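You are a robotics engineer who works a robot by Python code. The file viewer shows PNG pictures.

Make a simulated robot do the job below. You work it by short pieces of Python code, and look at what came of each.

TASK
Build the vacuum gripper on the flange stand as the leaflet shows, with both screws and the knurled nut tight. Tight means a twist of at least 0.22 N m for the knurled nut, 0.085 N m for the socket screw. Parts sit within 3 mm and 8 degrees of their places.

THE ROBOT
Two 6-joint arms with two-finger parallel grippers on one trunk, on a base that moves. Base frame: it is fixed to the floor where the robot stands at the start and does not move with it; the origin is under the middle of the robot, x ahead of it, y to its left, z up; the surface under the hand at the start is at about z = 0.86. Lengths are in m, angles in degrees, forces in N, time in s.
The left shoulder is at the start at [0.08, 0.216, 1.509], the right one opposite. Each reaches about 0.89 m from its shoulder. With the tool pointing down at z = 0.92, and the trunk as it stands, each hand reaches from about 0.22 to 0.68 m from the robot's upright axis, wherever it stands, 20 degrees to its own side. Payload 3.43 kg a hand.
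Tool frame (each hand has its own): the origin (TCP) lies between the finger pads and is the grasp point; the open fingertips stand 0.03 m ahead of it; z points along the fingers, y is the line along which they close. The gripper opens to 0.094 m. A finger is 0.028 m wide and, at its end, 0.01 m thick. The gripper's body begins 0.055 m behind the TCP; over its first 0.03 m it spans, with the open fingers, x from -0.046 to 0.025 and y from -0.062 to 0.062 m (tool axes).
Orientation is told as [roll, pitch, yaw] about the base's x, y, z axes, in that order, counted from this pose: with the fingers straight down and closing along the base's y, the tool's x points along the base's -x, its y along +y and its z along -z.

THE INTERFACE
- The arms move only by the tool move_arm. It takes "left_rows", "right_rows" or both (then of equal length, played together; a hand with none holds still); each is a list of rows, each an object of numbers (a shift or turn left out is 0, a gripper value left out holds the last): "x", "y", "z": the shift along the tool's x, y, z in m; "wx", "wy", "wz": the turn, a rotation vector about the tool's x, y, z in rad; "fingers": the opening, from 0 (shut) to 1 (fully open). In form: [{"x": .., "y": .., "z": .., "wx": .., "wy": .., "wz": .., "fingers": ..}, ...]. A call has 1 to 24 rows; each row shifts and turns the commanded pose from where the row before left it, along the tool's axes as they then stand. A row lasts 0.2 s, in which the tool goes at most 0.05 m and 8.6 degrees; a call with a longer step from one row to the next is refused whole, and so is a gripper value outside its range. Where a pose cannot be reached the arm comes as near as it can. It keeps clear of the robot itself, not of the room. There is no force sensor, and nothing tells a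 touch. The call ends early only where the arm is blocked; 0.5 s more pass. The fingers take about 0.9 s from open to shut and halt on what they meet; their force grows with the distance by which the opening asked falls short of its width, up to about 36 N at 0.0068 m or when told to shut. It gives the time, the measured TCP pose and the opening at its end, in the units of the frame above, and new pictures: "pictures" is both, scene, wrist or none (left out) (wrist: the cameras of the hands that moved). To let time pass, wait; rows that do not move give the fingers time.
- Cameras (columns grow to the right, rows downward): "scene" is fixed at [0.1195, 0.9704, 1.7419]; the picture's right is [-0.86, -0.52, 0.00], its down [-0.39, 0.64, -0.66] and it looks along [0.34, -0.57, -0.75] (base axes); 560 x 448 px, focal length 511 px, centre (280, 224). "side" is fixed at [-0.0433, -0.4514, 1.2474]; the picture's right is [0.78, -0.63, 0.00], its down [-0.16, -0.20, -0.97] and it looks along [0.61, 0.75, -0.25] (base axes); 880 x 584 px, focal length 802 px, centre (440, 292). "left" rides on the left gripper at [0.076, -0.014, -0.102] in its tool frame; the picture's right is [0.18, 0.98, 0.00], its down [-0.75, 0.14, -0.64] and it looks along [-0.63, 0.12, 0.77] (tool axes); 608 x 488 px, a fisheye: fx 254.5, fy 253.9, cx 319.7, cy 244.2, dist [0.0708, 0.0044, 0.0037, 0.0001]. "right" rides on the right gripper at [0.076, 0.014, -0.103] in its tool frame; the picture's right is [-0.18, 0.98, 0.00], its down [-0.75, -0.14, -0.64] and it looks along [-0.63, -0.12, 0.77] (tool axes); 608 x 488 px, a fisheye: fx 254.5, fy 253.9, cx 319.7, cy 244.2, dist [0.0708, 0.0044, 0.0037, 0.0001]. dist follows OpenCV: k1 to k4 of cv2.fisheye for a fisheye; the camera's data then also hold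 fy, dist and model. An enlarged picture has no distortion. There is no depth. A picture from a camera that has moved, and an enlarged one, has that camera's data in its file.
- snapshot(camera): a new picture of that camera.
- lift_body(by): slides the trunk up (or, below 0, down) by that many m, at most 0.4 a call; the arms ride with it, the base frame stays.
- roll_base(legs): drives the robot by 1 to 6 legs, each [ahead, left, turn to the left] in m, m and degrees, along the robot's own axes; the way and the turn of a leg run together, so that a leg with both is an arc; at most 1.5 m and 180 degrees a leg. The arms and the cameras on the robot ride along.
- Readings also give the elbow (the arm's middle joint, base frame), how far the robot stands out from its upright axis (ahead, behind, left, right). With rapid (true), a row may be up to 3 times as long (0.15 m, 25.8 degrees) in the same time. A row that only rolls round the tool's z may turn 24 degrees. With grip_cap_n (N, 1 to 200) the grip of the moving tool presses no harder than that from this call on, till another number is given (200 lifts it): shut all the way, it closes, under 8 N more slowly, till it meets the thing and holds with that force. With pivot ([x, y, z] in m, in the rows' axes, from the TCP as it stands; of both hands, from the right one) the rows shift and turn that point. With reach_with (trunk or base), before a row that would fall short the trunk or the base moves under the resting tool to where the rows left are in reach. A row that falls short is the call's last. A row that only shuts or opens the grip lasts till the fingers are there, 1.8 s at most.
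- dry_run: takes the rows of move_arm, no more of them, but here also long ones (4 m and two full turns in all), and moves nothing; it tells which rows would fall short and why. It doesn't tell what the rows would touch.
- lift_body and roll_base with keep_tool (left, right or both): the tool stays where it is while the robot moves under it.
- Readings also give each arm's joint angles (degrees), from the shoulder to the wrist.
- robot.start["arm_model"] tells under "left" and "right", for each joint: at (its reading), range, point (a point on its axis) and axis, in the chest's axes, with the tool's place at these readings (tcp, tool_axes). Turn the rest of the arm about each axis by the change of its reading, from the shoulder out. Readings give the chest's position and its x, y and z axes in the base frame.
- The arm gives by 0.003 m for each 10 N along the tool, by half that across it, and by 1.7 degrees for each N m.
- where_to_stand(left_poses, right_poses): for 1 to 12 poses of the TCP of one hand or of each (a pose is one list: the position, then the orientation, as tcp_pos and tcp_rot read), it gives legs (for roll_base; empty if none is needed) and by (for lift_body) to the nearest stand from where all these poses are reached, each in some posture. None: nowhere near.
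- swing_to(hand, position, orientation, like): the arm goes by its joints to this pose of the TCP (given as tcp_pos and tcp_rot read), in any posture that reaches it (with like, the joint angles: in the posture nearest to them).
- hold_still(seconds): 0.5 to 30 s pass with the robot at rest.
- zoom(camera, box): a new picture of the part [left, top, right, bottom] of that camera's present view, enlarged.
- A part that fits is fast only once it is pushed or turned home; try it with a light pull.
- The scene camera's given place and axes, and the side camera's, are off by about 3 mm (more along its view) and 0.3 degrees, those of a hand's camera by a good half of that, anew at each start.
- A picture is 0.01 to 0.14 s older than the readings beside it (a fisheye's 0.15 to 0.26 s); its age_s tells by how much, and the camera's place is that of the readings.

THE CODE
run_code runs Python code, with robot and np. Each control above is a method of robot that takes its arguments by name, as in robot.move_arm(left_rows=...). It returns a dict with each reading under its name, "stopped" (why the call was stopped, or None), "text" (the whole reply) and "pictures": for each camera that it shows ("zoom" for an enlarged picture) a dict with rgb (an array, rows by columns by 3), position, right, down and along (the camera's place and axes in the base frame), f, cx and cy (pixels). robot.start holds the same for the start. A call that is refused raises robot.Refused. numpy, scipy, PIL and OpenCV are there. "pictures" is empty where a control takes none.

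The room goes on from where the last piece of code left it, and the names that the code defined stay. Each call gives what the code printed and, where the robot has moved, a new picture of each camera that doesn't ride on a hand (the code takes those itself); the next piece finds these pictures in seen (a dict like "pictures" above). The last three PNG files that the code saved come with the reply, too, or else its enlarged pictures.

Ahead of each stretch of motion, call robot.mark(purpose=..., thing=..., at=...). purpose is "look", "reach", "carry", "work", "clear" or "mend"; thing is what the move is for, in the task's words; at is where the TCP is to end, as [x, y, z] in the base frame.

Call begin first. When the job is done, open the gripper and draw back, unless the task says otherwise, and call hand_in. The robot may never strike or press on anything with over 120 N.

Request:
begin()

```text
The code runs in /workdir/runs/start0.
time: 0.0
left_tcp_pos: [0.3734, 0.4528, 1.0]
left_tcp_rot: [0.0, 0.0, 0.0]
left_finger_gap: 0.0938
left_joint angles: [39.1, 4.0, 0.0, 102.6, 0.0, -106.6, -39.1]
left_elbow: [0.1301, 0.2564, 1.1473]
right_tcp_pos: [0.5232, 0.096, 1.1289]
right_tcp_rot: [0.0, -0.1, 0.1]
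right_finger_gap: 0.0942
right_joint angles: [-35.1, 34.9, 0.0, 80.3, 0.0, -115.1, 35.1]
right_elbow: [0.275, -0.0814, 1.2314]
trunk travel left (down, up): [-0.84, 0.0]
robot x, y, heading: [0.0027, 0.0012, 0.2]
stands out: [0.577, 0.332, 0.516, 0.313]
chest position: [0.0008, 0.0001, 1.508]
chest axes: [[1.0, 0.0, -0.0002], [0.0, 1.0, -0.0001], [0.0002, 0.0001, 1.0]]
at 0 s; pictures: scene, side
```

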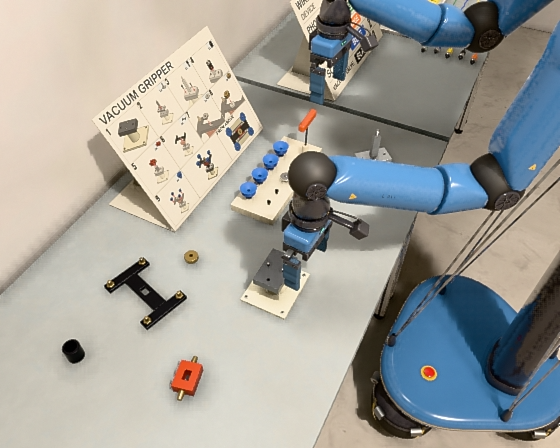

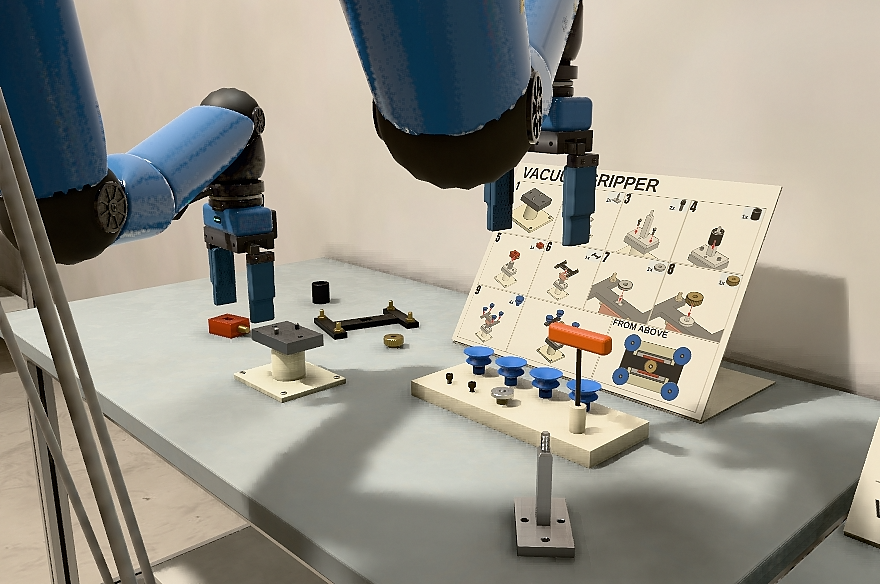

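```python
from PIL import Image
import cv2, json
print(robot.start.keys())
print(robot.start['arm_model'])
def save(p,name):
    Image.fromarray(p['rgb']).save(name)
r=robot.zoom(camera='side',box=[450,150,790,430]); 
print(r.keys()); print({k:(v if k!='rgb' else v.shape) for k,v in r['pictures']['zoom'].items()})
save(r['pictures']['zoom'],'a.png')
r=robot.zoom(camera='scene',box=[85,20,275,235]); save(r['pictures']['zoom'],'b.png')
```

```text
dict_keys(['stopped', 'text', 'time', 'left_tcp_pos', 'left_tcp_rot', 'left_finger_gap', 'left_joint angles', 'left_elbow', 'right_tcp_pos', 'right_tcp_rot', 'right_finger_gap', 'right_joint angles', 'right_elbow', 'trunk travel left (down, up)', 'robot x, y, heading', 'stands out', 'chest position', 'chest axes', 'pictures', 'arm_model'])
{'left': {'at': [39.06, 4.04, 0.0, 102.59, -0.02, -106.6, -39.09], 'range': [[-107.0, 107.0], [-66.0, 124.0], [0.0, 0.0], [2.0, 147.0], [-164.0, 164.0], [-115.0, 115.0], [-172.0, 172.0]], 'point': [[0.0797, 0.2154, 0.1021], [0.0797, 0.2155, 0.0003], [0.0856, 0.2203, -0.1082], [0.1282, 0.2548, -0.3587], [0.2121, 0.3229, -0.365], [0.3727, 0.4532, -0.3032], [0.3727, 0.4533, -0.3732]], 'axis': [[-0.0002, -0.0001, 1.0], [0.6301, -0.7765, 0.0], [0.0, 0.0, 0.0], [0.6301, -0.7765, 0.0], [-0.744, -0.6038, -0.2863], [0.6302, -0.7764, -0.0002], [-0.0003, -0.0006, 1.0]], 'slides': [False, False, False, False, False, False, False], 'tcp': [0.3728, 0.4534, -0.5082], 'tool_axes': [[-1.0, 0.0004, -0.0003], [0.0004, 1.0, 0.0006], [0.0003, 0.0006, -1.0]]}, 'right': {'at': [-35.08, 34.93, 0.0, 80.25, 0.01, -115.09, 35.07], 'range': [[-107.0, 107.0], [-66.0, 124.0], [0.0, 0.0], [2.0, 147.0], [-164.0, 164.0], [-115.0, 115.0], [-172.0, 172.0]], 'point': [[0.0797, -0.2158, 0.1021], [0.0797, -0.2158, 0.0002], [0.1306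, -0.18, -0.0889], [0.2744, -0.0791, -0.2757], [0.3625, -0.0172, -0.2659], [0.5224, 0.0951, -0.174], [0.5225, 0.0952, -0.244]], 'axis': [[0.0002, 0.0001, -1.0], [0.5747, -0.8184, 0.0], [0.0, 0.0, 0.0], [0.5747, -0.8184, 0.0], [0.7405, 0.52, 0.4257], [0.5747, -0.8184, -0.0001], [0.0014, 0.001, -1.0]], 'slides': [False, False, False, False, False, False, False], 'tcp': [0.5227, 0.0953, -0.379], 'tool_axes': [[-1.0, -0.0002, -0.0014], [-0.0002, 1.0, 0.001], [0.0014, 0.001, -1.0]]}}
dict_keys(['stopped', 'text', '2.09 times; it has an f, cx and cy of its own', 'pictures'])
{'position': array([-0.0433, -0.4514,  1.2474]), 'right': array([ 0.7792, -0.6268,  0.    ]), 'down': array([-0.1588, -0.1974, -0.9674]), 'along': array([ 0.6063,  0.7538, -0.2534]), 'f': 1673.3, 'cx': 64.6, 'cy': 296.2, 'age_s': 0.051, 'rgb': (584, 880, 3)}
at 0 s; pictures: a.png, b.png
```

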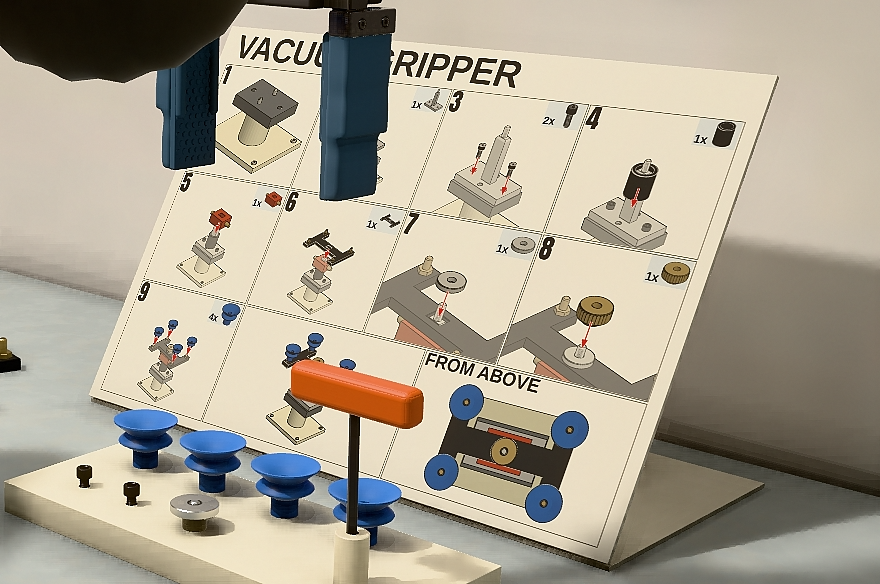

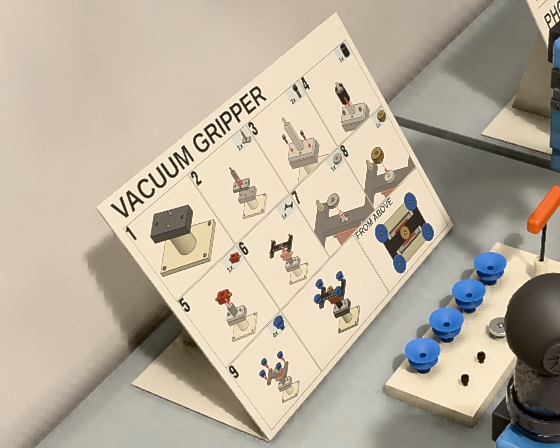

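```python
def Z(cam,box,name=None):
    r=robot.zoom(camera=cam,box=list(box)); p=r['pictures']['zoom']
    if name: save(p,name)
    return p
Z('side',[495,170,645,270],'a.png')
Z('side',[610,185,760,285],'b.png')
Z('side',[450,225,600,325],'c.png')
```

```text
at 0 s; pictures: a.png, b.png, c.png
```

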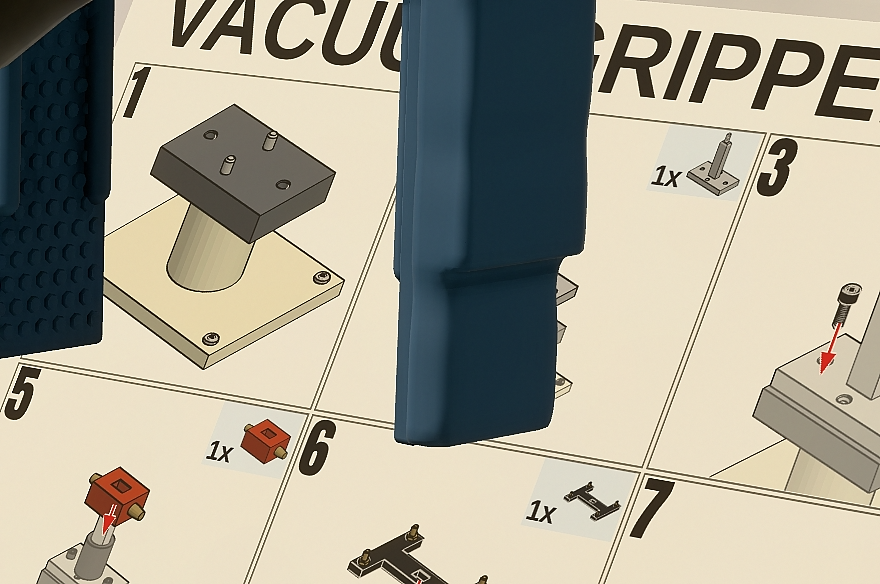

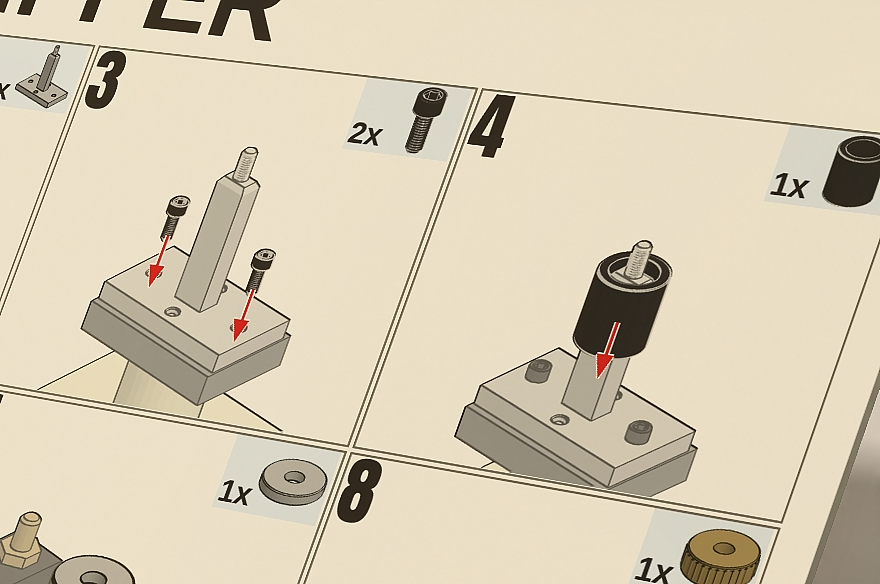

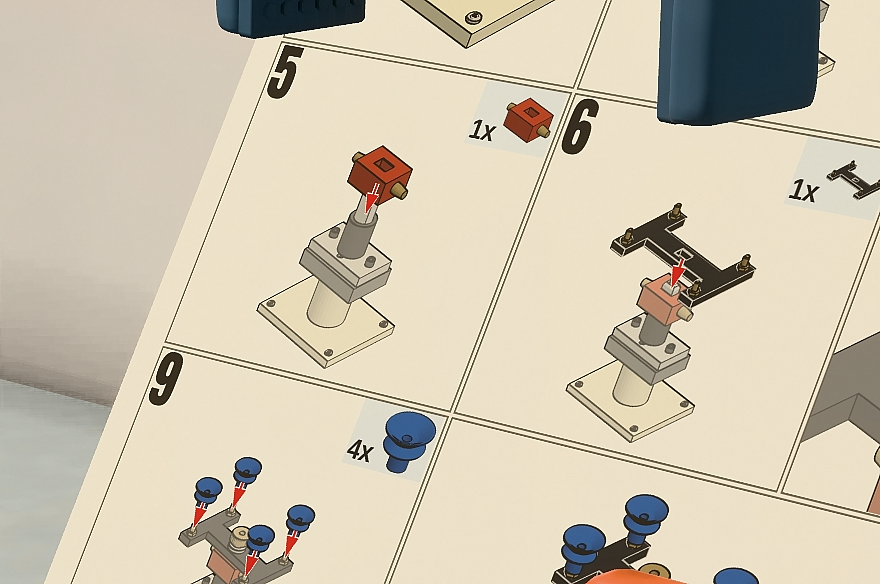

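```python
Z('side',[580,245,740,345],'a.png')
Z('side',[580,315,730,415],'b.png')
Z('side',[450,280,600,380],'c.png')
```

```text
at 0 s; pictures: a.png, b.png, c.png
```

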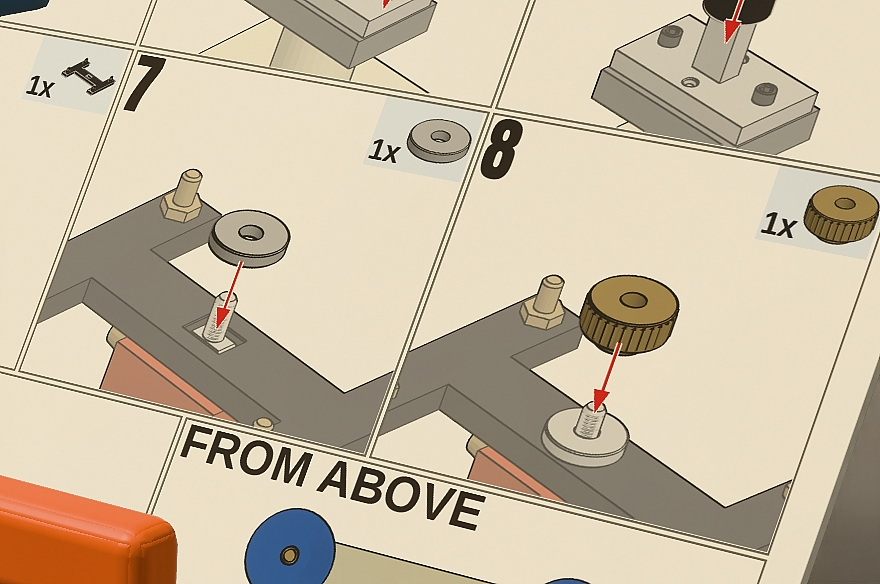

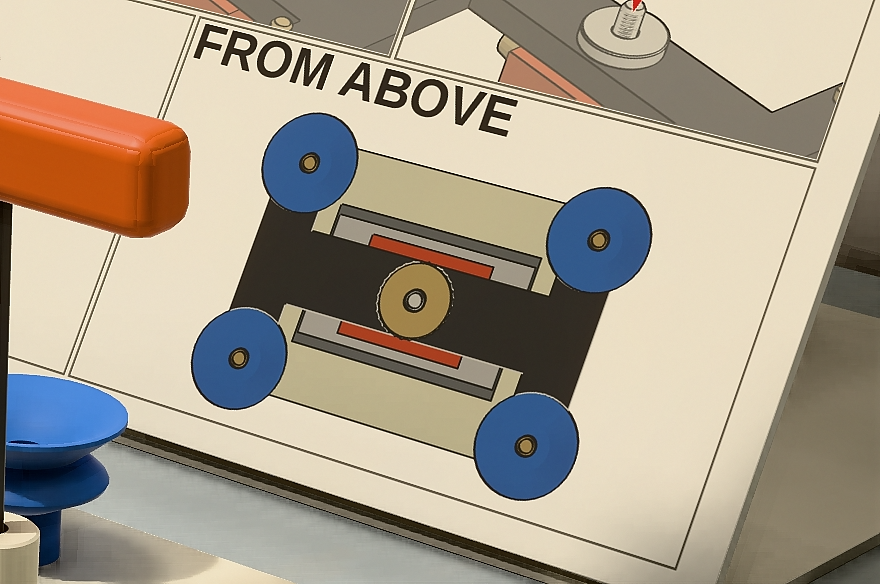

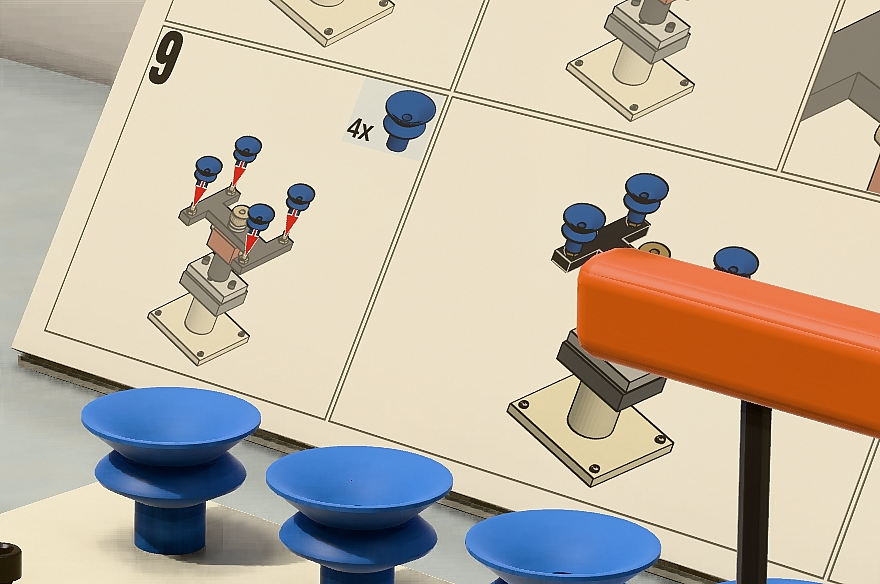

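```python
Z('scene',[105,80,195,152],'a.png')
Z('scene',[140,115,230,187],'b.png')
Z('scene',[175,100,265,172],'c.png')
```

```text
at 0 s; pictures: a.png, b.png, c.png
```

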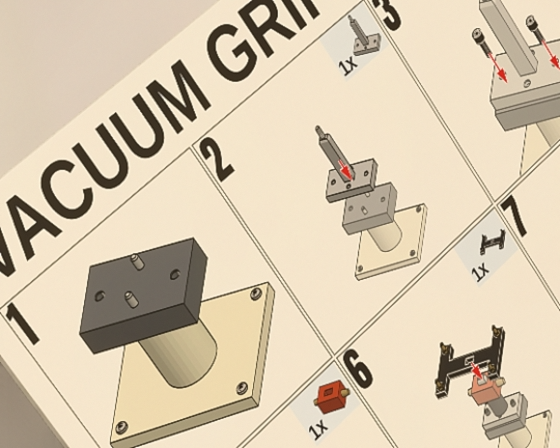

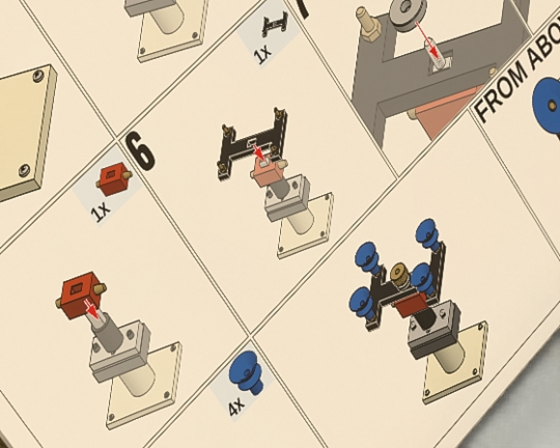

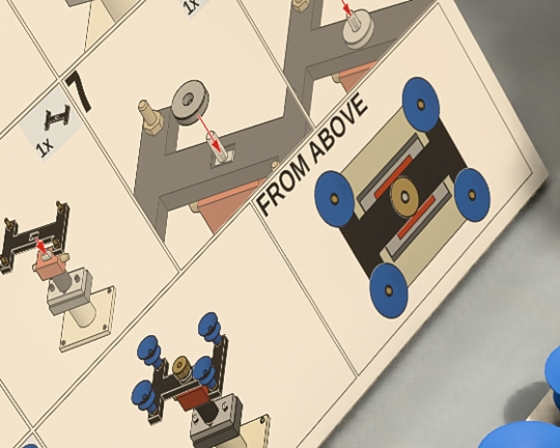

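```python
P={}
P['s_stand']=Z('side',[215,305,365,405],'a.png')
P['s_tray']=Z('side',[420,335,570,435],'b.png')
P['s_adap']=Z('side',[445,425,655,565],'c.png')
```

```text
at 0 s; pictures: a.png, b.png, c.png
```

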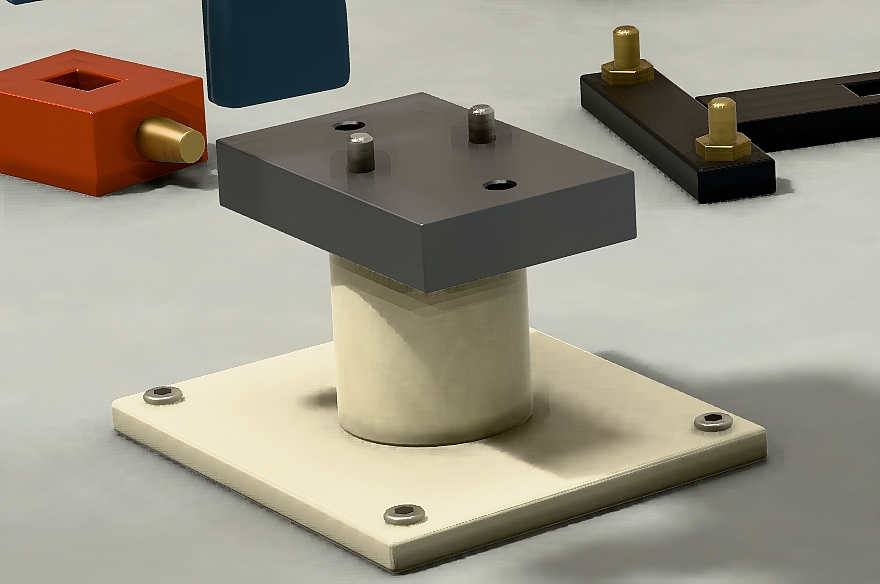

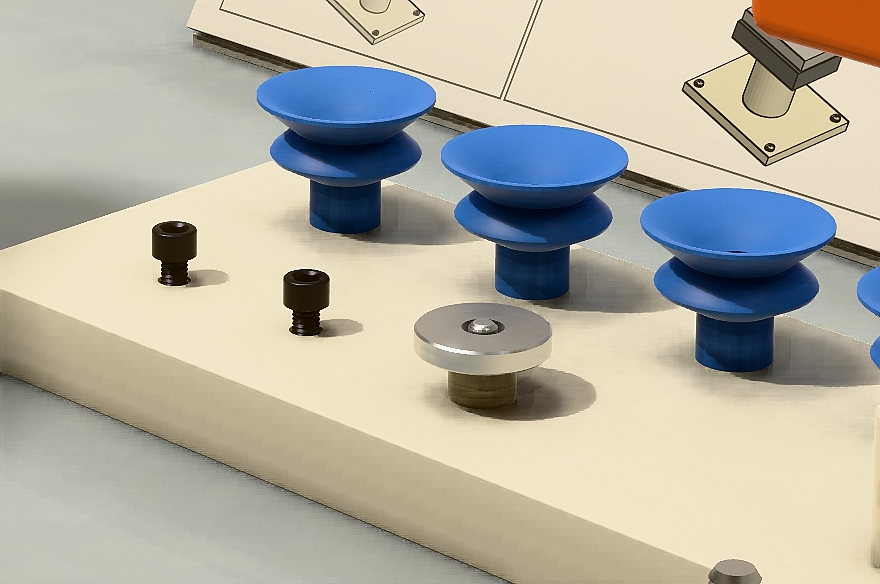

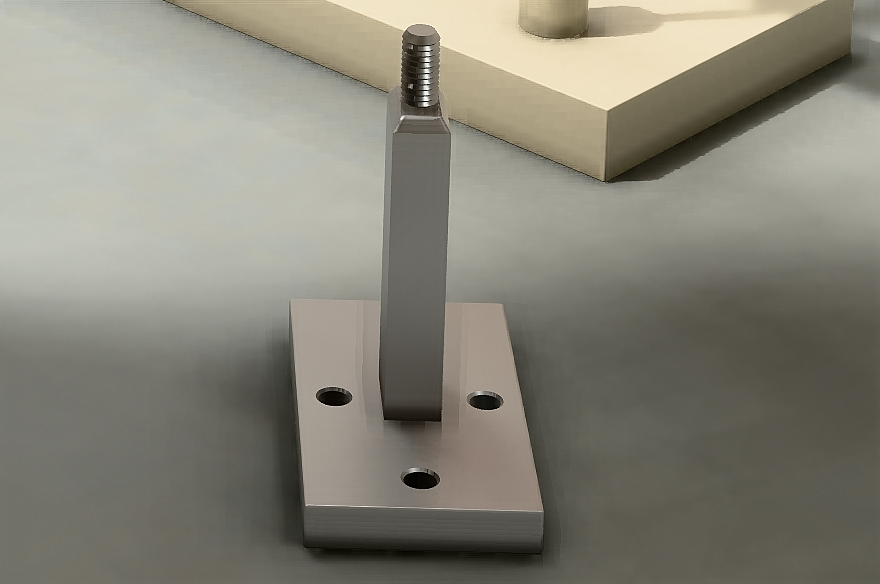

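```python
P['s_frame']=Z('side',[290,265,440,365],'a.png')
P['s_red']=Z('side',[165,270,315,370],'b.png')
P['s_key']=Z('side',[480,315,690,455],'c.png')
```

```text
at 0 s; pictures: a.png, b.png, c.png
```

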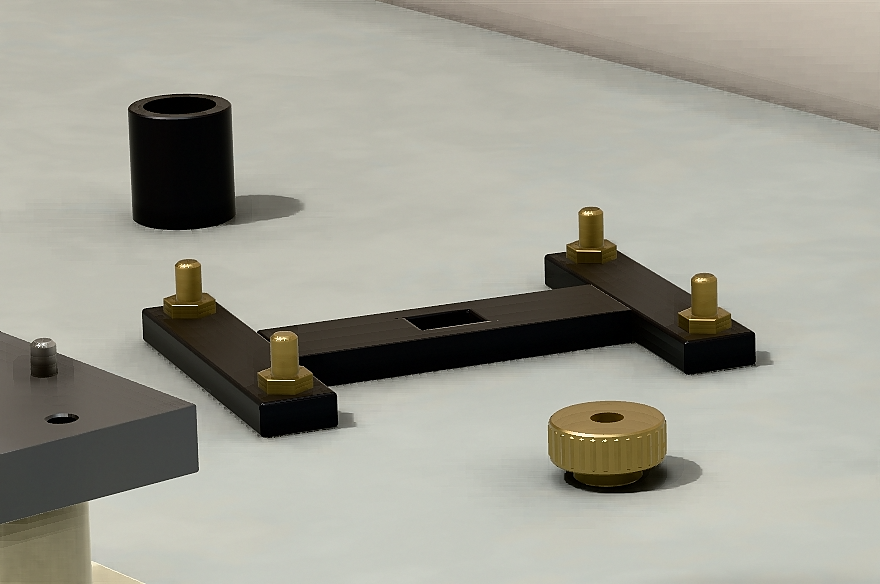

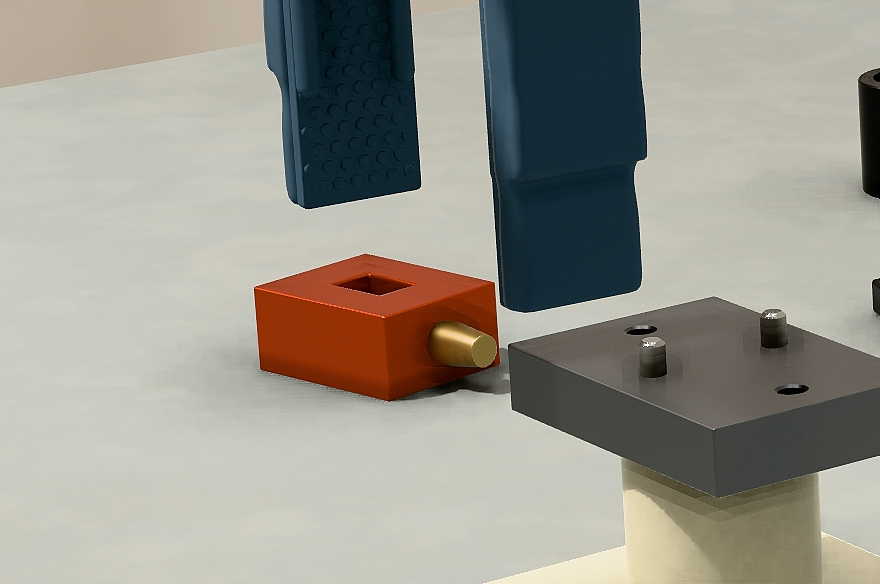

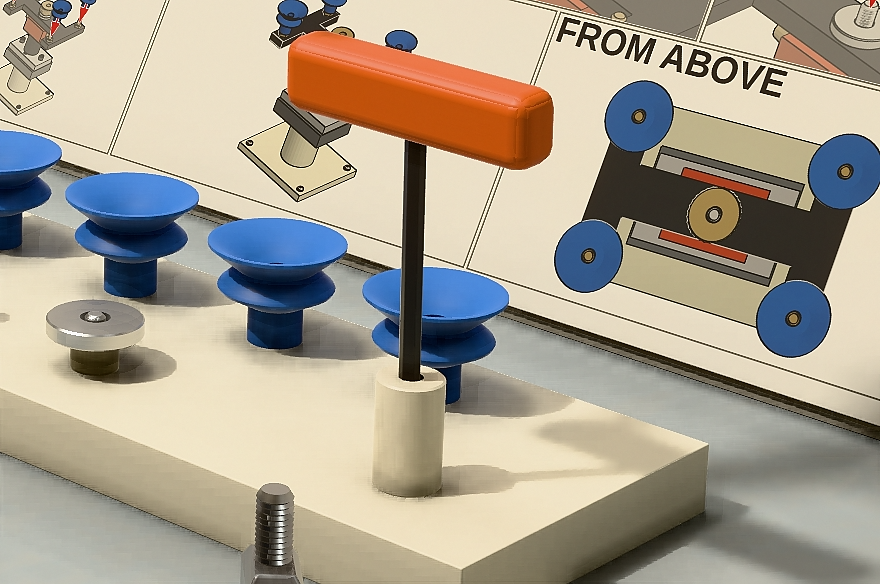

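```python
P['c_stand']=Z('scene',[228,240,322,315],'a.png')
P['c_tray']=Z('scene',[222,135,322,225],'b.png')
P['c_adap']=Z('scene',[330,110,424,185],'c.png')
```

```text
at 0 s; pictures: a.png, b.png, c.png
```

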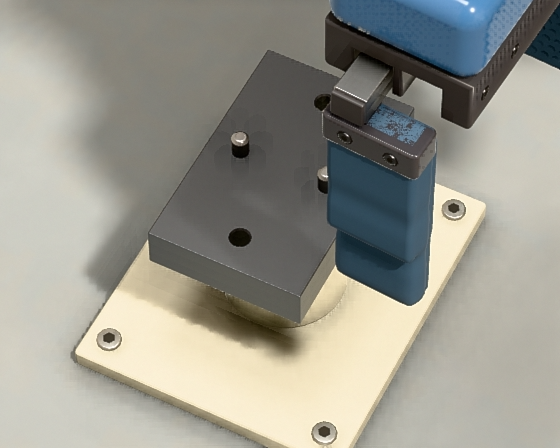

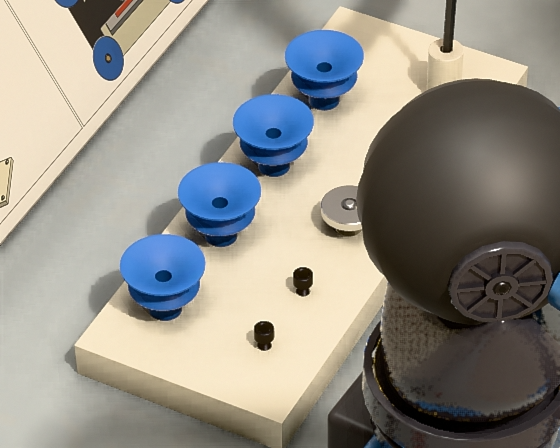

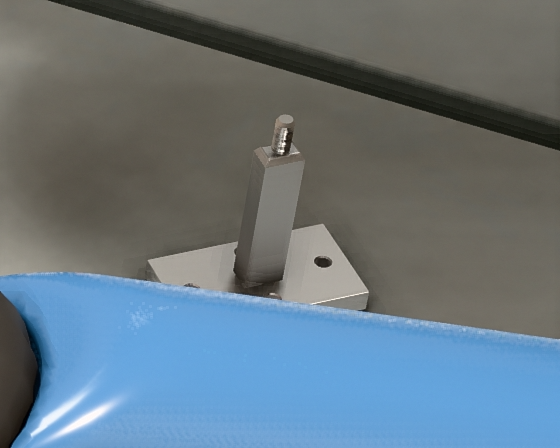

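```python
P['c_frame']=Z('scene',[98,245,208,333],'a.png')
P['c_red']=Z('scene',[140,340,234,415],'b.png')
P['c_slv']=Z('scene',[30,315,124,390],'c.png')
```

```text
at 0 s; pictures: a.png, b.png, c.png
```

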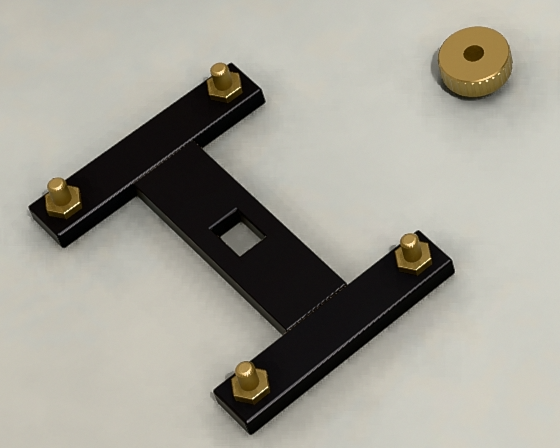

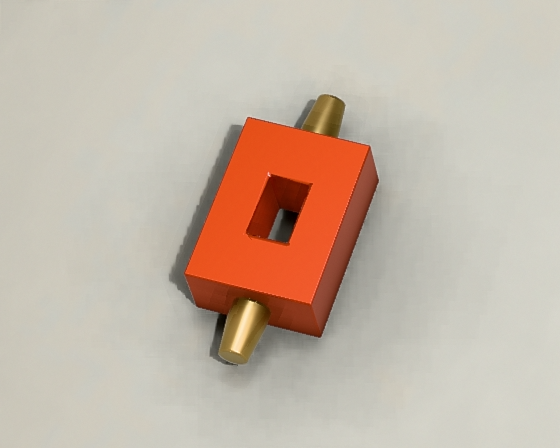

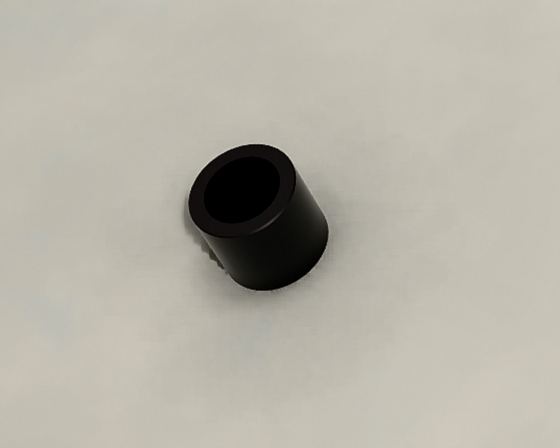

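```python
rl=robot.snapshot(camera='left'); rr=robot.snapshot(camera='right')
print(rl.keys()); print(rl['text'])
P['L0']=rl['pictures']['left']; P['R0']=rr['pictures']['right']
print({k:(v if k!='rgb' else v.shape) for k,v in P['L0'].items()})
print({k:(v if k!='rgb' else v.shape) for k,v in P['R0'].items()})
save(P['L0'],'a.png'); save(P['R0'],'b.png')
print(robot.start['text'])
for k in ['scene','side']: print({kk:(v if kk!='rgb' else v.shape) for kk,v in robot.start['pictures'][k].items()})
```

```text
dict_keys(['stopped', 'text', 'taken', 'pictures'])
taken
{'position': array([0.2966, 0.4394, 1.1028]), 'right': array([-0.1839,  0.983 ,  0.0015]), 'down': array([0.7535, 0.14  , 0.6424]), 'along': array([ 0.6313,  0.1192, -0.7663]), 'f': 254.5, 'cx': 319.7, 'cy': 244.2, 'fy': 253.9, 'dist': array([0.0708, 0.0044, 0.0037, 0.0001]), 'model': 'fisheye', 'age_s': 0.26, 'rgb': (488, 608, 3)}
{'position': array([0.4479, 0.1097, 1.2317]), 'right': array([0.1835, 0.983 , 0.0017]), 'down': array([ 0.7532, -0.1416,  0.6423]), 'along': array([ 0.6317, -0.1167, -0.7664]), 'f': 254.5, 'cx': 319.7, 'cy': 244.2, 'fy': 253.9, 'dist': array([0.0708, 0.0044, 0.0037, 0.0001]), 'model': 'fisheye', 'age_s': 0.199, 'rgb': (488, 608, 3)}
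time: 0.0
left_tcp_pos: [0.3734, 0.4528, 1.0]
left_tcp_rot: [0.0, 0.0, 0.0]
left_finger_gap: 0.0938
left_joint angles: [39.1, 4.0, 0.0, 102.6, 0.0, -106.6, -39.1]
left_elbow: [0.1301, 0.2564, 1.1473]
right_tcp_pos: [0.5232, 0.096, 1.1289]
right_tcp_rot: [0.0, -0.1, 0.1]
right_finger_gap: 0.0942
right_joint angles: [-35.1, 34.9, 0.0, 80.3, 0.0, -115.1, 35.1]
right_elbow: [0.275, -0.0814, 1.2314]
trunk travel left (down, up): [-0.84, 0.0]
robot x, y, heading: [0.0027, 0.0012, 0.2]
stands out: [0.577, 0.332, 0.516, 0.313]
chest position: [0.0008, 0.0001, 1.508]
chest axes: [[1.0, 0.0, -0.0002], [0.0, 1.0, -0.0001], [0.0002, 0.0001, 1.0]]
{'position': array([0.1195, 0.9704, 1.7419]), 'right': array([-0.8559, -0.5172,  0.    ]), 'down': array([-0.3868,  0.64  , -0.6639]), 'along': array([ 0.3434, -0.5682, -0.7478]), 'f': 510.8, 'cx': 280.0, 'cy': 224.0, 'age_s': 0.026, 'rgb': (448, 560, 3)}
{'position': array([-0.0433, -0.4514,  1.2474]), 'right': array([ 0.7792, -0.6268,  0.    ]), 'down': array([-0.1588, -0.1974, -0.9674]), 'along': array([ 0.6063,  0.7538, -0.2534]), 'f': 802.3, 'cx': 440.0, 'cy': 292.0, 'age_s': 0.051, 'rgb': (584, 880, 3)}
at 0 s; pictures: a.png, b.png
```

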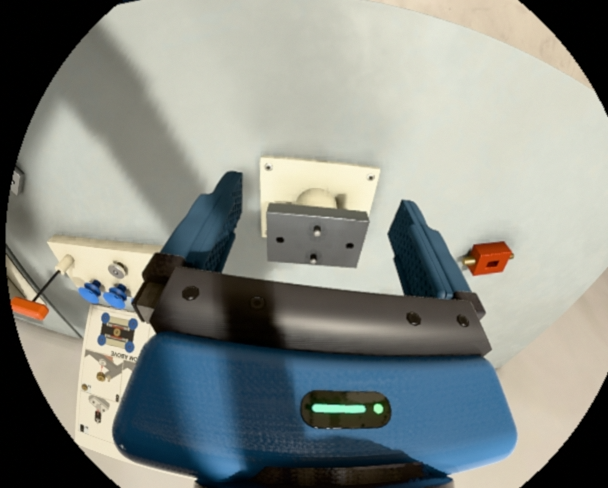

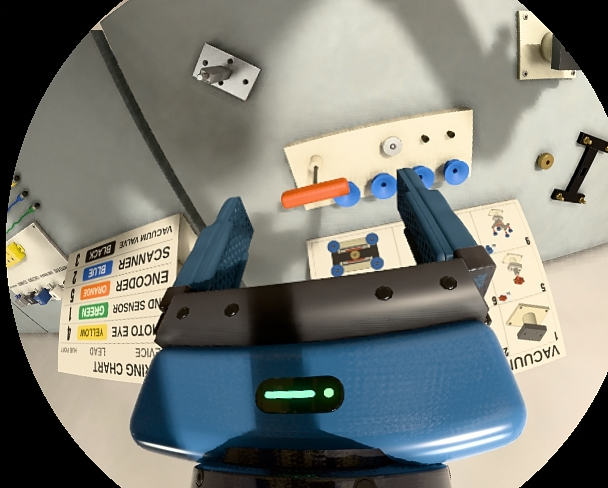

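```python
from scipy.spatial.transform import Rotation as Rot
from scipy.optimize import least_squares
P['L_stand']=Z('left',[240,145,400,275],'a.png')
P['R_adap']=Z('right',[170,20,290,116],'b.png')
P['R_tray']=Z('right',[275,85,485,225],'c.png')
for k in ['L_stand','R_adap','R_tray']:
    print({kk:(v if kk!='rgb' else v.shape) for kk,v in P[k].items()})
```

```text
{'position': array([0.2966, 0.4394, 1.1028]), 'right': array([-0.1839,  0.983 ,  0.0015]), 'down': array([0.7535, 0.14  , 0.6424]), 'along': array([ 0.6313,  0.1192, -0.7663]), 'f': 903.1, 'cx': 302.6, 'cy': 436.5, 'age_s': 0.26, 'rgb': (608, 608, 3)}
{'position': array([0.4479, 0.1097, 1.2317]), 'right': array([0.1835, 0.983 , 0.0017]), 'down': array([ 0.7532, -0.1416,  0.6423]), 'along': array([ 0.6317, -0.1167, -0.7664]), 'f': 853.0, 'cx': 714.2, 'cy': 1071.5, 'age_s': 0.199, 'rgb': (608, 608, 3)}
{'position': array([0.4479, 0.1097, 1.2317]), 'right': array([0.1835, 0.983 , 0.0017]), 'down': array([ 0.7532, -0.1416,  0.6423]), 'along': array([ 0.6317, -0.1167, -0.7664]), 'f': 593.1, 'cx': 117.1, 'cy': 563.5, 'age_s': 0.199, 'rgb': (608, 608, 3)}
at 0 s; pictures: a.png, b.png, c.png
```

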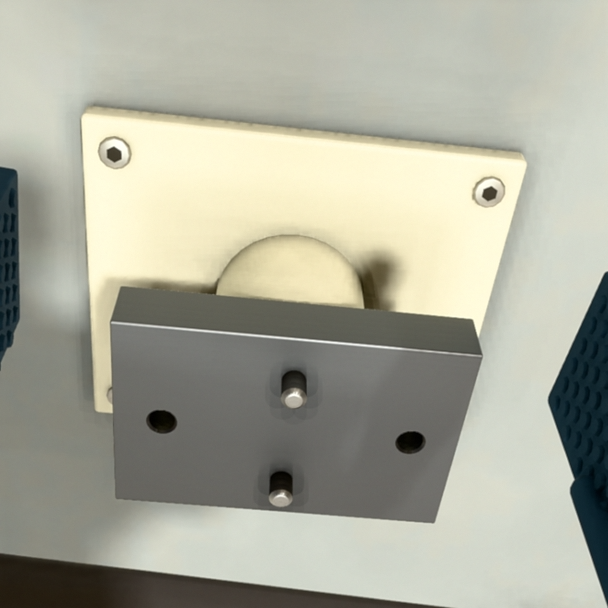

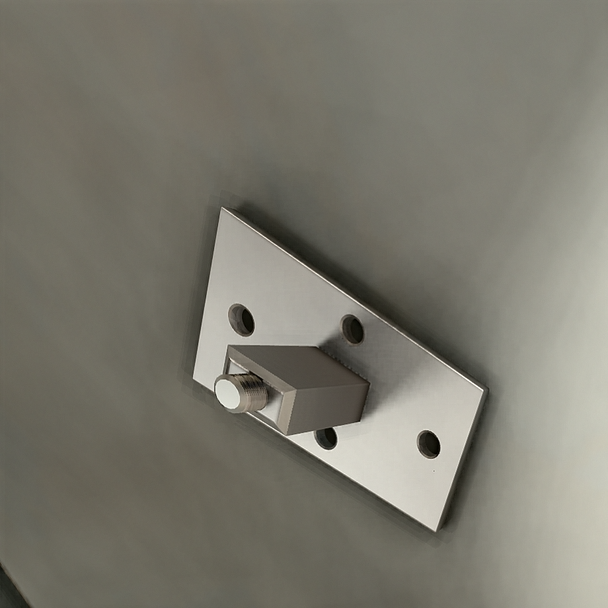

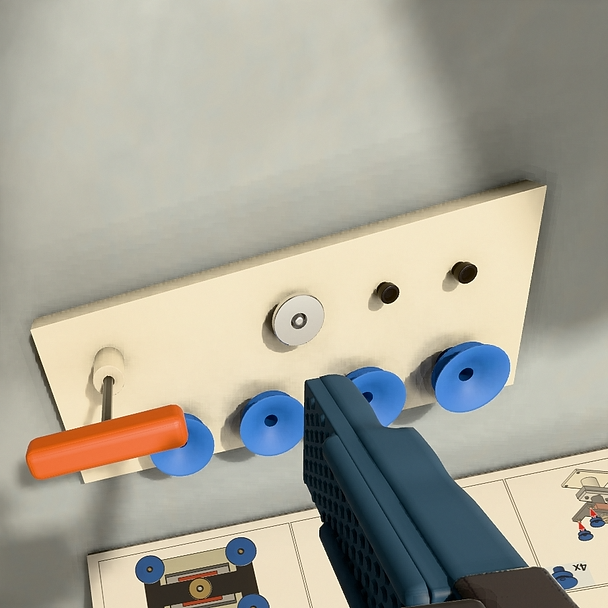

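```python
np.set_printoptions(precision=4,suppress=True,linewidth=150)
CAMOF={'s':'side','c':'scene','L':'left','R':'right'}
CORR={c:np.zeros(6) for c in ['side','scene','left','right']}   # in camera axes: shift, rotvec
def campose(p,cam,corr=None):
    c=(corr or CORR)[cam]
    R=np.array([p['right'],p['down'],p['along']]).T
    U,_,Vt=np.linalg.svd(R); R=U@Vt
    return np.array(p['position'])+R@c[:3], R@Rot.from_rotvec(c[3:]).as_matrix()
def proj(k,X,corr=None):
    p=P[k]; o,R=campose(p,CAMOF[k[0]],corr)
    q=(np.asarray(X,float)-o)@R
    if p.get('model')=='fisheye':
        r=np.hypot(q[...,0],q[...,1]); th=np.arctan2(r,q[...,2]); d=p['dist']
        td=th*(1+d[0]*th**2+d[1]*th**4+d[2]*th**6+d[3]*th**8)
        return np.stack([p['cx']+p['f']*td*q[...,0]/r,p['cy']+p['fy']*td*q[...,1]/r],-1)
    return np.stack([p['cx']+p['f']*q[...,0]/q[...,2],p['cy']+p['f']*q[...,1]/q[...,2]],-1)
def ray(k,uv,corr=None):
    p=P[k]; o,R=campose(p,CAMOF[k[0]],corr)
    if p.get('model')=='fisheye':
        x=(uv[0]-p['cx'])/p['f']; y=(uv[1]-p['cy'])/p['fy']; td=np.hypot(x,y); th=td; d=p['dist']
        for _ in range(20): th=td/(1+d[0]*th**2+d[1]*th**4+d[2]*th**6+d[3]*th**8)
        v=np.array([np.sin(th)*x/td,np.sin(th)*y/td,np.cos(th)])
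    else:
        v=np.array([(uv[0]-p['cx'])/p['f'],(uv[1]-p['cy'])/p['f'],1.]); v/=np.linalg.norm(v)
    return o,R@v
def onz(k,uv,z):
    o,d=ray(k,uv); return o+d*(z-o[2])/d[2]
def tri(obs,corr=None,verbose=False):
    A=np.zeros((3,3)); b=np.zeros(3)
    for k,uv in obs.items():
        o,d=ray(k,uv,corr); M=np.eye(3)-np.outer(d,d); A+=M; b+=M@o
    X=np.linalg.solve(A,b)
    X=least_squares(lambda X:np.concatenate([proj(k,X,corr)-uv for k,uv in obs.items()]),X,x_scale=1e-3).x
    if verbose: print(X,{k:np.round(proj(k,X,corr)-uv,1).tolist() for k,uv in obs.items()})
    return X
OBS={
'stA':{'s_stand':(422,225),'L_stand':(111,321)},
'stB':{'s_stand':(216,140),'L_stand':(482,354),'c_stand':(300,295)},
'stC':{'s_stand':(424,93),'L_stand':(435,522),'c_stand':(149,234)},
'stD':{'s_stand':(634,171),'L_stand':(116,497),'c_stand':(268,50)},
'hR':{'s_stand':(499,185),'L_stand':(162,421)},
'hL':{'s_stand':(349,125),'L_stand':(410,442),'c_stand':(240,237)},
'pinN':{'s_stand':(360,136),'L_stand':(293,398)},
'pinF':{'s_stand':(481,107),'L_stand':(281,497),'c_stand':(239,137)},
'bs1':{'s_stand':(404,511),'L_stand':(114,153),'c_stand':(453,208)},
'bs2':{'s_stand':(163,392),'L_stand':(489,192),'c_stand':(324,432)},
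'adNL':{'s_adap':(304,505),'R_adap':(221,207),'c_adap':(368,293)},
'adNR':{'s_adap':(544,511),'R_adap':(193,378),'c_adap':(323,225)},
'adFL':{'s_adap':(290,299),'R_adap':(485,389)},
'adFR':{'s_adap':(503,304),'R_adap':(436,530),'c_adap':(147,260)},
'adhN':{'s_adap':(420,478),'R_adap':(241,319),'c_adap':(323,262)},
'adhL':{'s_adap':(334,396),'R_adap':(352,329)},
'adhR':{'s_adap':(485,400),'R_adap':(325,436)},
'adtop':{'s_adap':(421,31),'R_adap':(227,395),'c_adap':(286,119)},
'scr1':{'s_tray':(174,227),'c_tray':(264,327),'R_tray':(466,273)},
'scr2':{'s_tray':(306,275),'c_tray':(303,273),'R_tray':(389,293)},
'wpin':{'s_tray':(482,322),'c_tray':(349,203),'R_tray':(299,321)},
'fr1':{'s_frame':(187,262),'c_frame':(246,367)},
'fr2':{'s_frame':(284,335),'c_frame':(409,239)},
'fr3':{'s_frame':(591,210),'c_frame':(57,184)},
'fr4':{'s_frame':(704,276),'c_frame':(219,69)},
'nut':{'s_frame':(606,417),'c_frame':(473,53)},
'slv':{'s_frame':(179,104),'c_slv':(242,190)},
'rd1':{'s_red':(254,287),'c_red':(311,304)},
'rd2':{'s_red':(385,318),'c_red':(370,146)},
'rd3':{'s_red':(495,281),'c_red':(247,117)},
'rd4':{'s_red':(365,254),'c_red':(185,274)},
}
def bundle(OBS,extra=None,sig=1.0):
    names=list(OBS); cams=list(CORR)
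    X0=np.array([tri(OBS[n]) for n in names])
    def unpack(x): return {c:x[6*i:6*i+6] for i,c in enumerate(cams)}, x[24:].reshape(-1,3)
    def res(x):
        corr,X=unpack(x); r=[]
        for n,Xi in zip(names,X):
            for k,uv in OBS[n].items(): r.append((proj(k,Xi,corr)-uv)/sig)
        for c in cams:
            s=1 if c in('side','scene') else 0.55
            r.append(corr[c]/(s*np.array([.002,.002,.004,.004,.004,.004])))
        if extra: r.append(extra(dict(zip(names,X)),corr))
        return np.concatenate(r)
    s=least_squares(res,np.concatenate([np.concatenate([CORR[c] for c in cams]),X0.ravel()]),x_scale=1e-3,loss='soft_l1',f_scale=2)
    corr,X=unpack(s.x)
    return corr,dict(zip(names,X)),s
def flat(X,corr):
    r=[]
    for g in [['stA','stB','stC','stD','hR','hL'],['adNL','adNR','adFL','adFR','adhN','adhL','adhR'],['fr1','fr2','fr3','fr4'],['rd1','rd2','rd3','rd4'],['scr1','scr2'],['bs1','bs2'],['pinN','pinF']]:
        z=np.array([X[n][2] for n in g]); r.append((z-z.mean())/0.0002)
    return np.concatenate(r)
corr,X,s=bundle(OBS,flat)
CORR.update(corr); print(CORR, s.cost)
for n in OBS: print(n,X[n],{k:np.round(proj(k,X[n])-uv,1).tolist() for k,uv in OBS[n].items()})
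```

```text
{'side': array([0.0027, 0.0007, 0.0014, 0.0015, 0.0009, 0.0027]), 'scene': array([-0.0004,  0.0007, -0.001 , -0.0026,  0.0015,  0.0006]), 'left': array([-0.0007, -0.001 , -0.0001,  0.001 , -0.0006,  0.0001]), 'right': array([ 0.001 ,  0.0004, -0.0044, -0.0028,  0.0001,  0.0023])} 25.80759435705882
stA [0.4122 0.4166 0.9299] {'s_stand': [0.1, -0.5], 'L_stand': [-0.0, -0.3]}
stB [0.4056 0.5013 0.93  ] {'s_stand': [0.3, -0.3], 'L_stand': [-0.3, -0.2], 'c_stand': [0.0, 0.9]}
stC [0.4607 0.5057 0.9298] {'s_stand': [-1.0, -0.8], 'L_stand': [-0.6, -0.5], 'c_stand': [-1.1, -1.0]}
stD [0.4672 0.4206 0.9299] {'s_stand': [-0.3, 0.1], 'L_stand': [-0.0, 0.3], 'c_stand': [-0.0, -0.3]}
hR [0.4388 0.4304 0.93  ] {'s_stand': [0.5, -0.1], 'L_stand': [0.3, -0.6]}
hL [0.4342 0.4919 0.9301] {'s_stand': [0.3, 0.4], 'L_stand': [0.1, -0.6], 'c_stand': [-0.4, 0.0]}
pinN [0.4204 0.4597 0.9378] {'s_stand': [-0.3, 0.5], 'L_stand': [-0.1, 0.5]}
pinF [0.4524 0.4624 0.9378] {'s_stand': [-0.2, 0.6], 'L_stand': [-0.0, 1.8], 'c_stand': [0.8, 0.4]}
bs1 [0.3995 0.4072 0.8701] {'s_stand': [0.5, -0.1], 'L_stand': [0.2, -0.0], 'c_stand': [0.6, 0.5]}
bs2 [0.3919 0.5086 0.87  ] {'s_stand': [0.2, -0.1], 'L_stand': [0.3, -0.1], 'c_stand': [0.2, -0.2]}
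adNL [ 0.3851 -0.0272  0.8702] {'s_adap': [1.1, -0.3], 'R_adap': [1.0, -1.3], 'c_adap': [0.4, -0.4]}
adNR [ 0.4203 -0.059   0.8702] {'s_adap': [-1.1, 0.4], 'R_adap': [-0.5, 0.8], 'c_adap': [-0.6, -1.2]}
adFL [0.4409 0.035  0.8701] {'s_adap': [-0.4, -0.7], 'R_adap': [-0.8, 0.3]}
adFR [0.476  0.003  0.8702] {'s_adap': [-0.9, -0.1], 'R_adap': [-1.2, 1.3], 'c_adap': [-0.1, 0.2]}
adhN [ 0.4098 -0.0352  0.8703] {'s_adap': [-0.2, 0.5], 'R_adap': [0.1, 0.4], 'c_adap': [-0.0, 0.2]}
adhL [ 0.4186 -0.0015  0.8703] {'s_adap': [-0.4, 0.4], 'R_adap': [-0.0, 0.5]}
adhR [ 0.4426 -0.0229  0.8703] {'s_adap': [0.3, 0.2], 'R_adap': [0.5, -0.4]}
adtop [ 0.4306 -0.0124  0.9551] {'s_adap': [1.2, -0.3], 'R_adap': [0.5, -1.4], 'c_adap': [-0.4, 0.2]}
scr1 [0.5649 0.2804 0.8925] {'s_tray': [0.2, -0.1], 'c_tray': [0.5, 0.2], 'R_tray': [0.5, 0.2]}
scr2 [0.5679 0.2407 0.8926] {'s_tray': [-0.0, 0.1], 'c_tray': [0.4, 0.2], 'R_tray': [0.2, 0.6]}
wpin [0.572  0.1914 0.8962] {'s_tray': [0.2, -0.2], 'c_tray': [-0.0, 0.4], 'R_tray': [-0.0, -0.4]}
fr1 [0.6063 0.6612 0.8849] {'s_frame': [0.3, 0.3], 'c_frame': [0.1, 0.6]}
fr2 [0.59   0.5835 0.8848] {'s_frame': [0.2, -0.3], 'c_frame': [0.3, 0.3]}
fr3 [0.7275 0.6353 0.8848] {'s_frame': [-0.3, -0.1], 'c_frame': [-0.1, -0.5]}
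fr4 [0.7108 0.5577 0.8848] {'s_frame': [-0.2, 0.2], 'c_frame': [-0.2, -0.4]}
nut [0.6302 0.4922 0.8763] {'s_frame': [0.4, -0.3], 'c_frame': [0.4, 0.7]}
slv [0.677  0.784  0.8963] {'s_frame': [-0.2, 0.1], 'c_slv': [-0.1, -0.2]}
rd1 [0.4407 0.7327 0.8838] {'s_red': [0.2, 0.1], 'c_red': [0.1, 0.2]}
rd2 [0.4561 0.6838 0.8837] {'s_red': [-0.5, -0.4], 'c_red': [-0.2, -0.6]}
rd3 [0.4938 0.6957 0.8838] {'s_red': [-0.1, 0.7], 'c_red': [-0.3, -0.1]}
rd4 [0.4782 0.7445 0.8837] {'s_red': [-0.1, -0.1], 'c_red': [-0.0, -0.1]}
at 0 s; pictures: none, as the robot has not moved
```

```python
from PIL import ImageDraw
def view(k,box=None,name='a.png',scale=None,pts=None,lines=None,grid=20,gamma=1.0):
    im=P[k]['rgb']
    if gamma!=1: im=(255*(im/255.)**gamma).astype(np.uint8)
    H,W=im.shape[:2]
    if box is None: box=(0,0,W,H)
    l,t,r,b=[int(round(v)) for v in box]
    s=scale or min(1000/(r-l),900/(b-t))
    I=Image.fromarray(im).crop((l,t,r,b)).resize((int((r-l)*s),int((b-t)*s)),Image.BICUBIC)
    d=ImageDraw.Draw(I)
    if grid:
        for u in range((l//grid+1)*grid,r,grid):
            d.line([((u-l)*s,0),((u-l)*s,8)],fill=(255,0,255)); d.text(((u-l)*s-8,9),str(u),fill=(255,0,255))
        for v in range((t//grid+1)*grid,b,grid):
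            d.line([(0,(v-t)*s),(8,(v-t)*s)],fill=(255,0,255)); d.text((10,(v-t)*s-5),str(v),fill=(255,0,255))
    for L in (lines or []):
        uv=(proj(k,np.array(L))-[l,t])*s
        d.line([tuple(q) for q in uv],fill=(0,255,0),width=1)
    for X_ in (pts or []):
        u,v=(proj(k,np.array(X_))-[l,t])*s
        d.line([(u-5,v),(u+5,v)],fill=(255,0,0)); d.line([(u,v-5),(u,v+5)],fill=(255,0,0))
    if name: I.save(name)
    return I
def circ(c,r,n=48,R=np.eye(3)):
    a=np.linspace(0,2*np.pi,n+1); return np.array(c)+np.stack([r*np.cos(a),r*np.sin(a),0*a],1)@R.T
def Rz(d): return Rot.from_euler('z',d,degrees=True).as_matrix()
def rect(c,a,b,yaw): return np.array(c)+np.array([[a,b,0],[a,-b,0],[-a,-b,0],[-a,b,0],[a,b,0]])/2@Rz(yaw).T
def box3(c,a,b,z0,z1,yaw):
    r0=rect([c[0],c[1],z0],a,b,yaw); r1=rect([c[0],c[1],z1],a,b,yaw)
    return [r0,r1]+[[r0[i],r1[i]] for i in range(4)]
def hat(k,uv,xy):
    # height and lateral offset where the ray passes the upright line through xy
    o,d=ray(k,uv); n=d[:2]/np.linalg.norm(d[:2]); t=((np.array(xy[:2])-o[:2])@n)/np.linalg.norm(d[:2]); q=o+d*t
    return q[2], (q[:2]-np.array(xy[:2]))@np.array([n[1],-n[0]])
ad=np.mean([X[n] for n in['adNL','adNR','adFL','adFR']],0); print(ad)
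v=(X['adFL']+X['adFR']-X['adNL']-X['adNR'])/2; ad_yaw=np.degrees(np.arctan2(v[1],v[0])); print(ad_yaw,np.linalg.norm(v))
for uv in [(384,420),(441,421)]: print(Rz(ad_yaw).T@(onz('s_adap',uv,.870)-ad))
for uv in [(370,383),(316,346),(360,421)]: print(Rz(ad_yaw).T@(onz('R_adap',uv,.870)-ad))
P['s_adap2']=Z('side',[470,420,617,518])
view('s_adap2',(330,40,560,240),'a.png')
P['R_adap2']=Z('right',[195,45,250,100]); view('R_adap2',None,'b.png',grid=50)
P['s_key2']=Z('side',[510,312,657,410]); view('s_key2',None,'c.png',grid=50)
```

```text
[ 0.4306 -0.0121  0.8702]
48.119380733070884 0.08340701160489548
[-0.0085  0.0058 -0.0002]
[-0.0083 -0.0061 -0.0002]
[ 0.0088  0.0056 -0.0002]
[-0.009   0.0058 -0.0002]
[ 0.0089 -0.0061 -0.0002]
at 0 s; pictures: a.png, b.png, c.png
```

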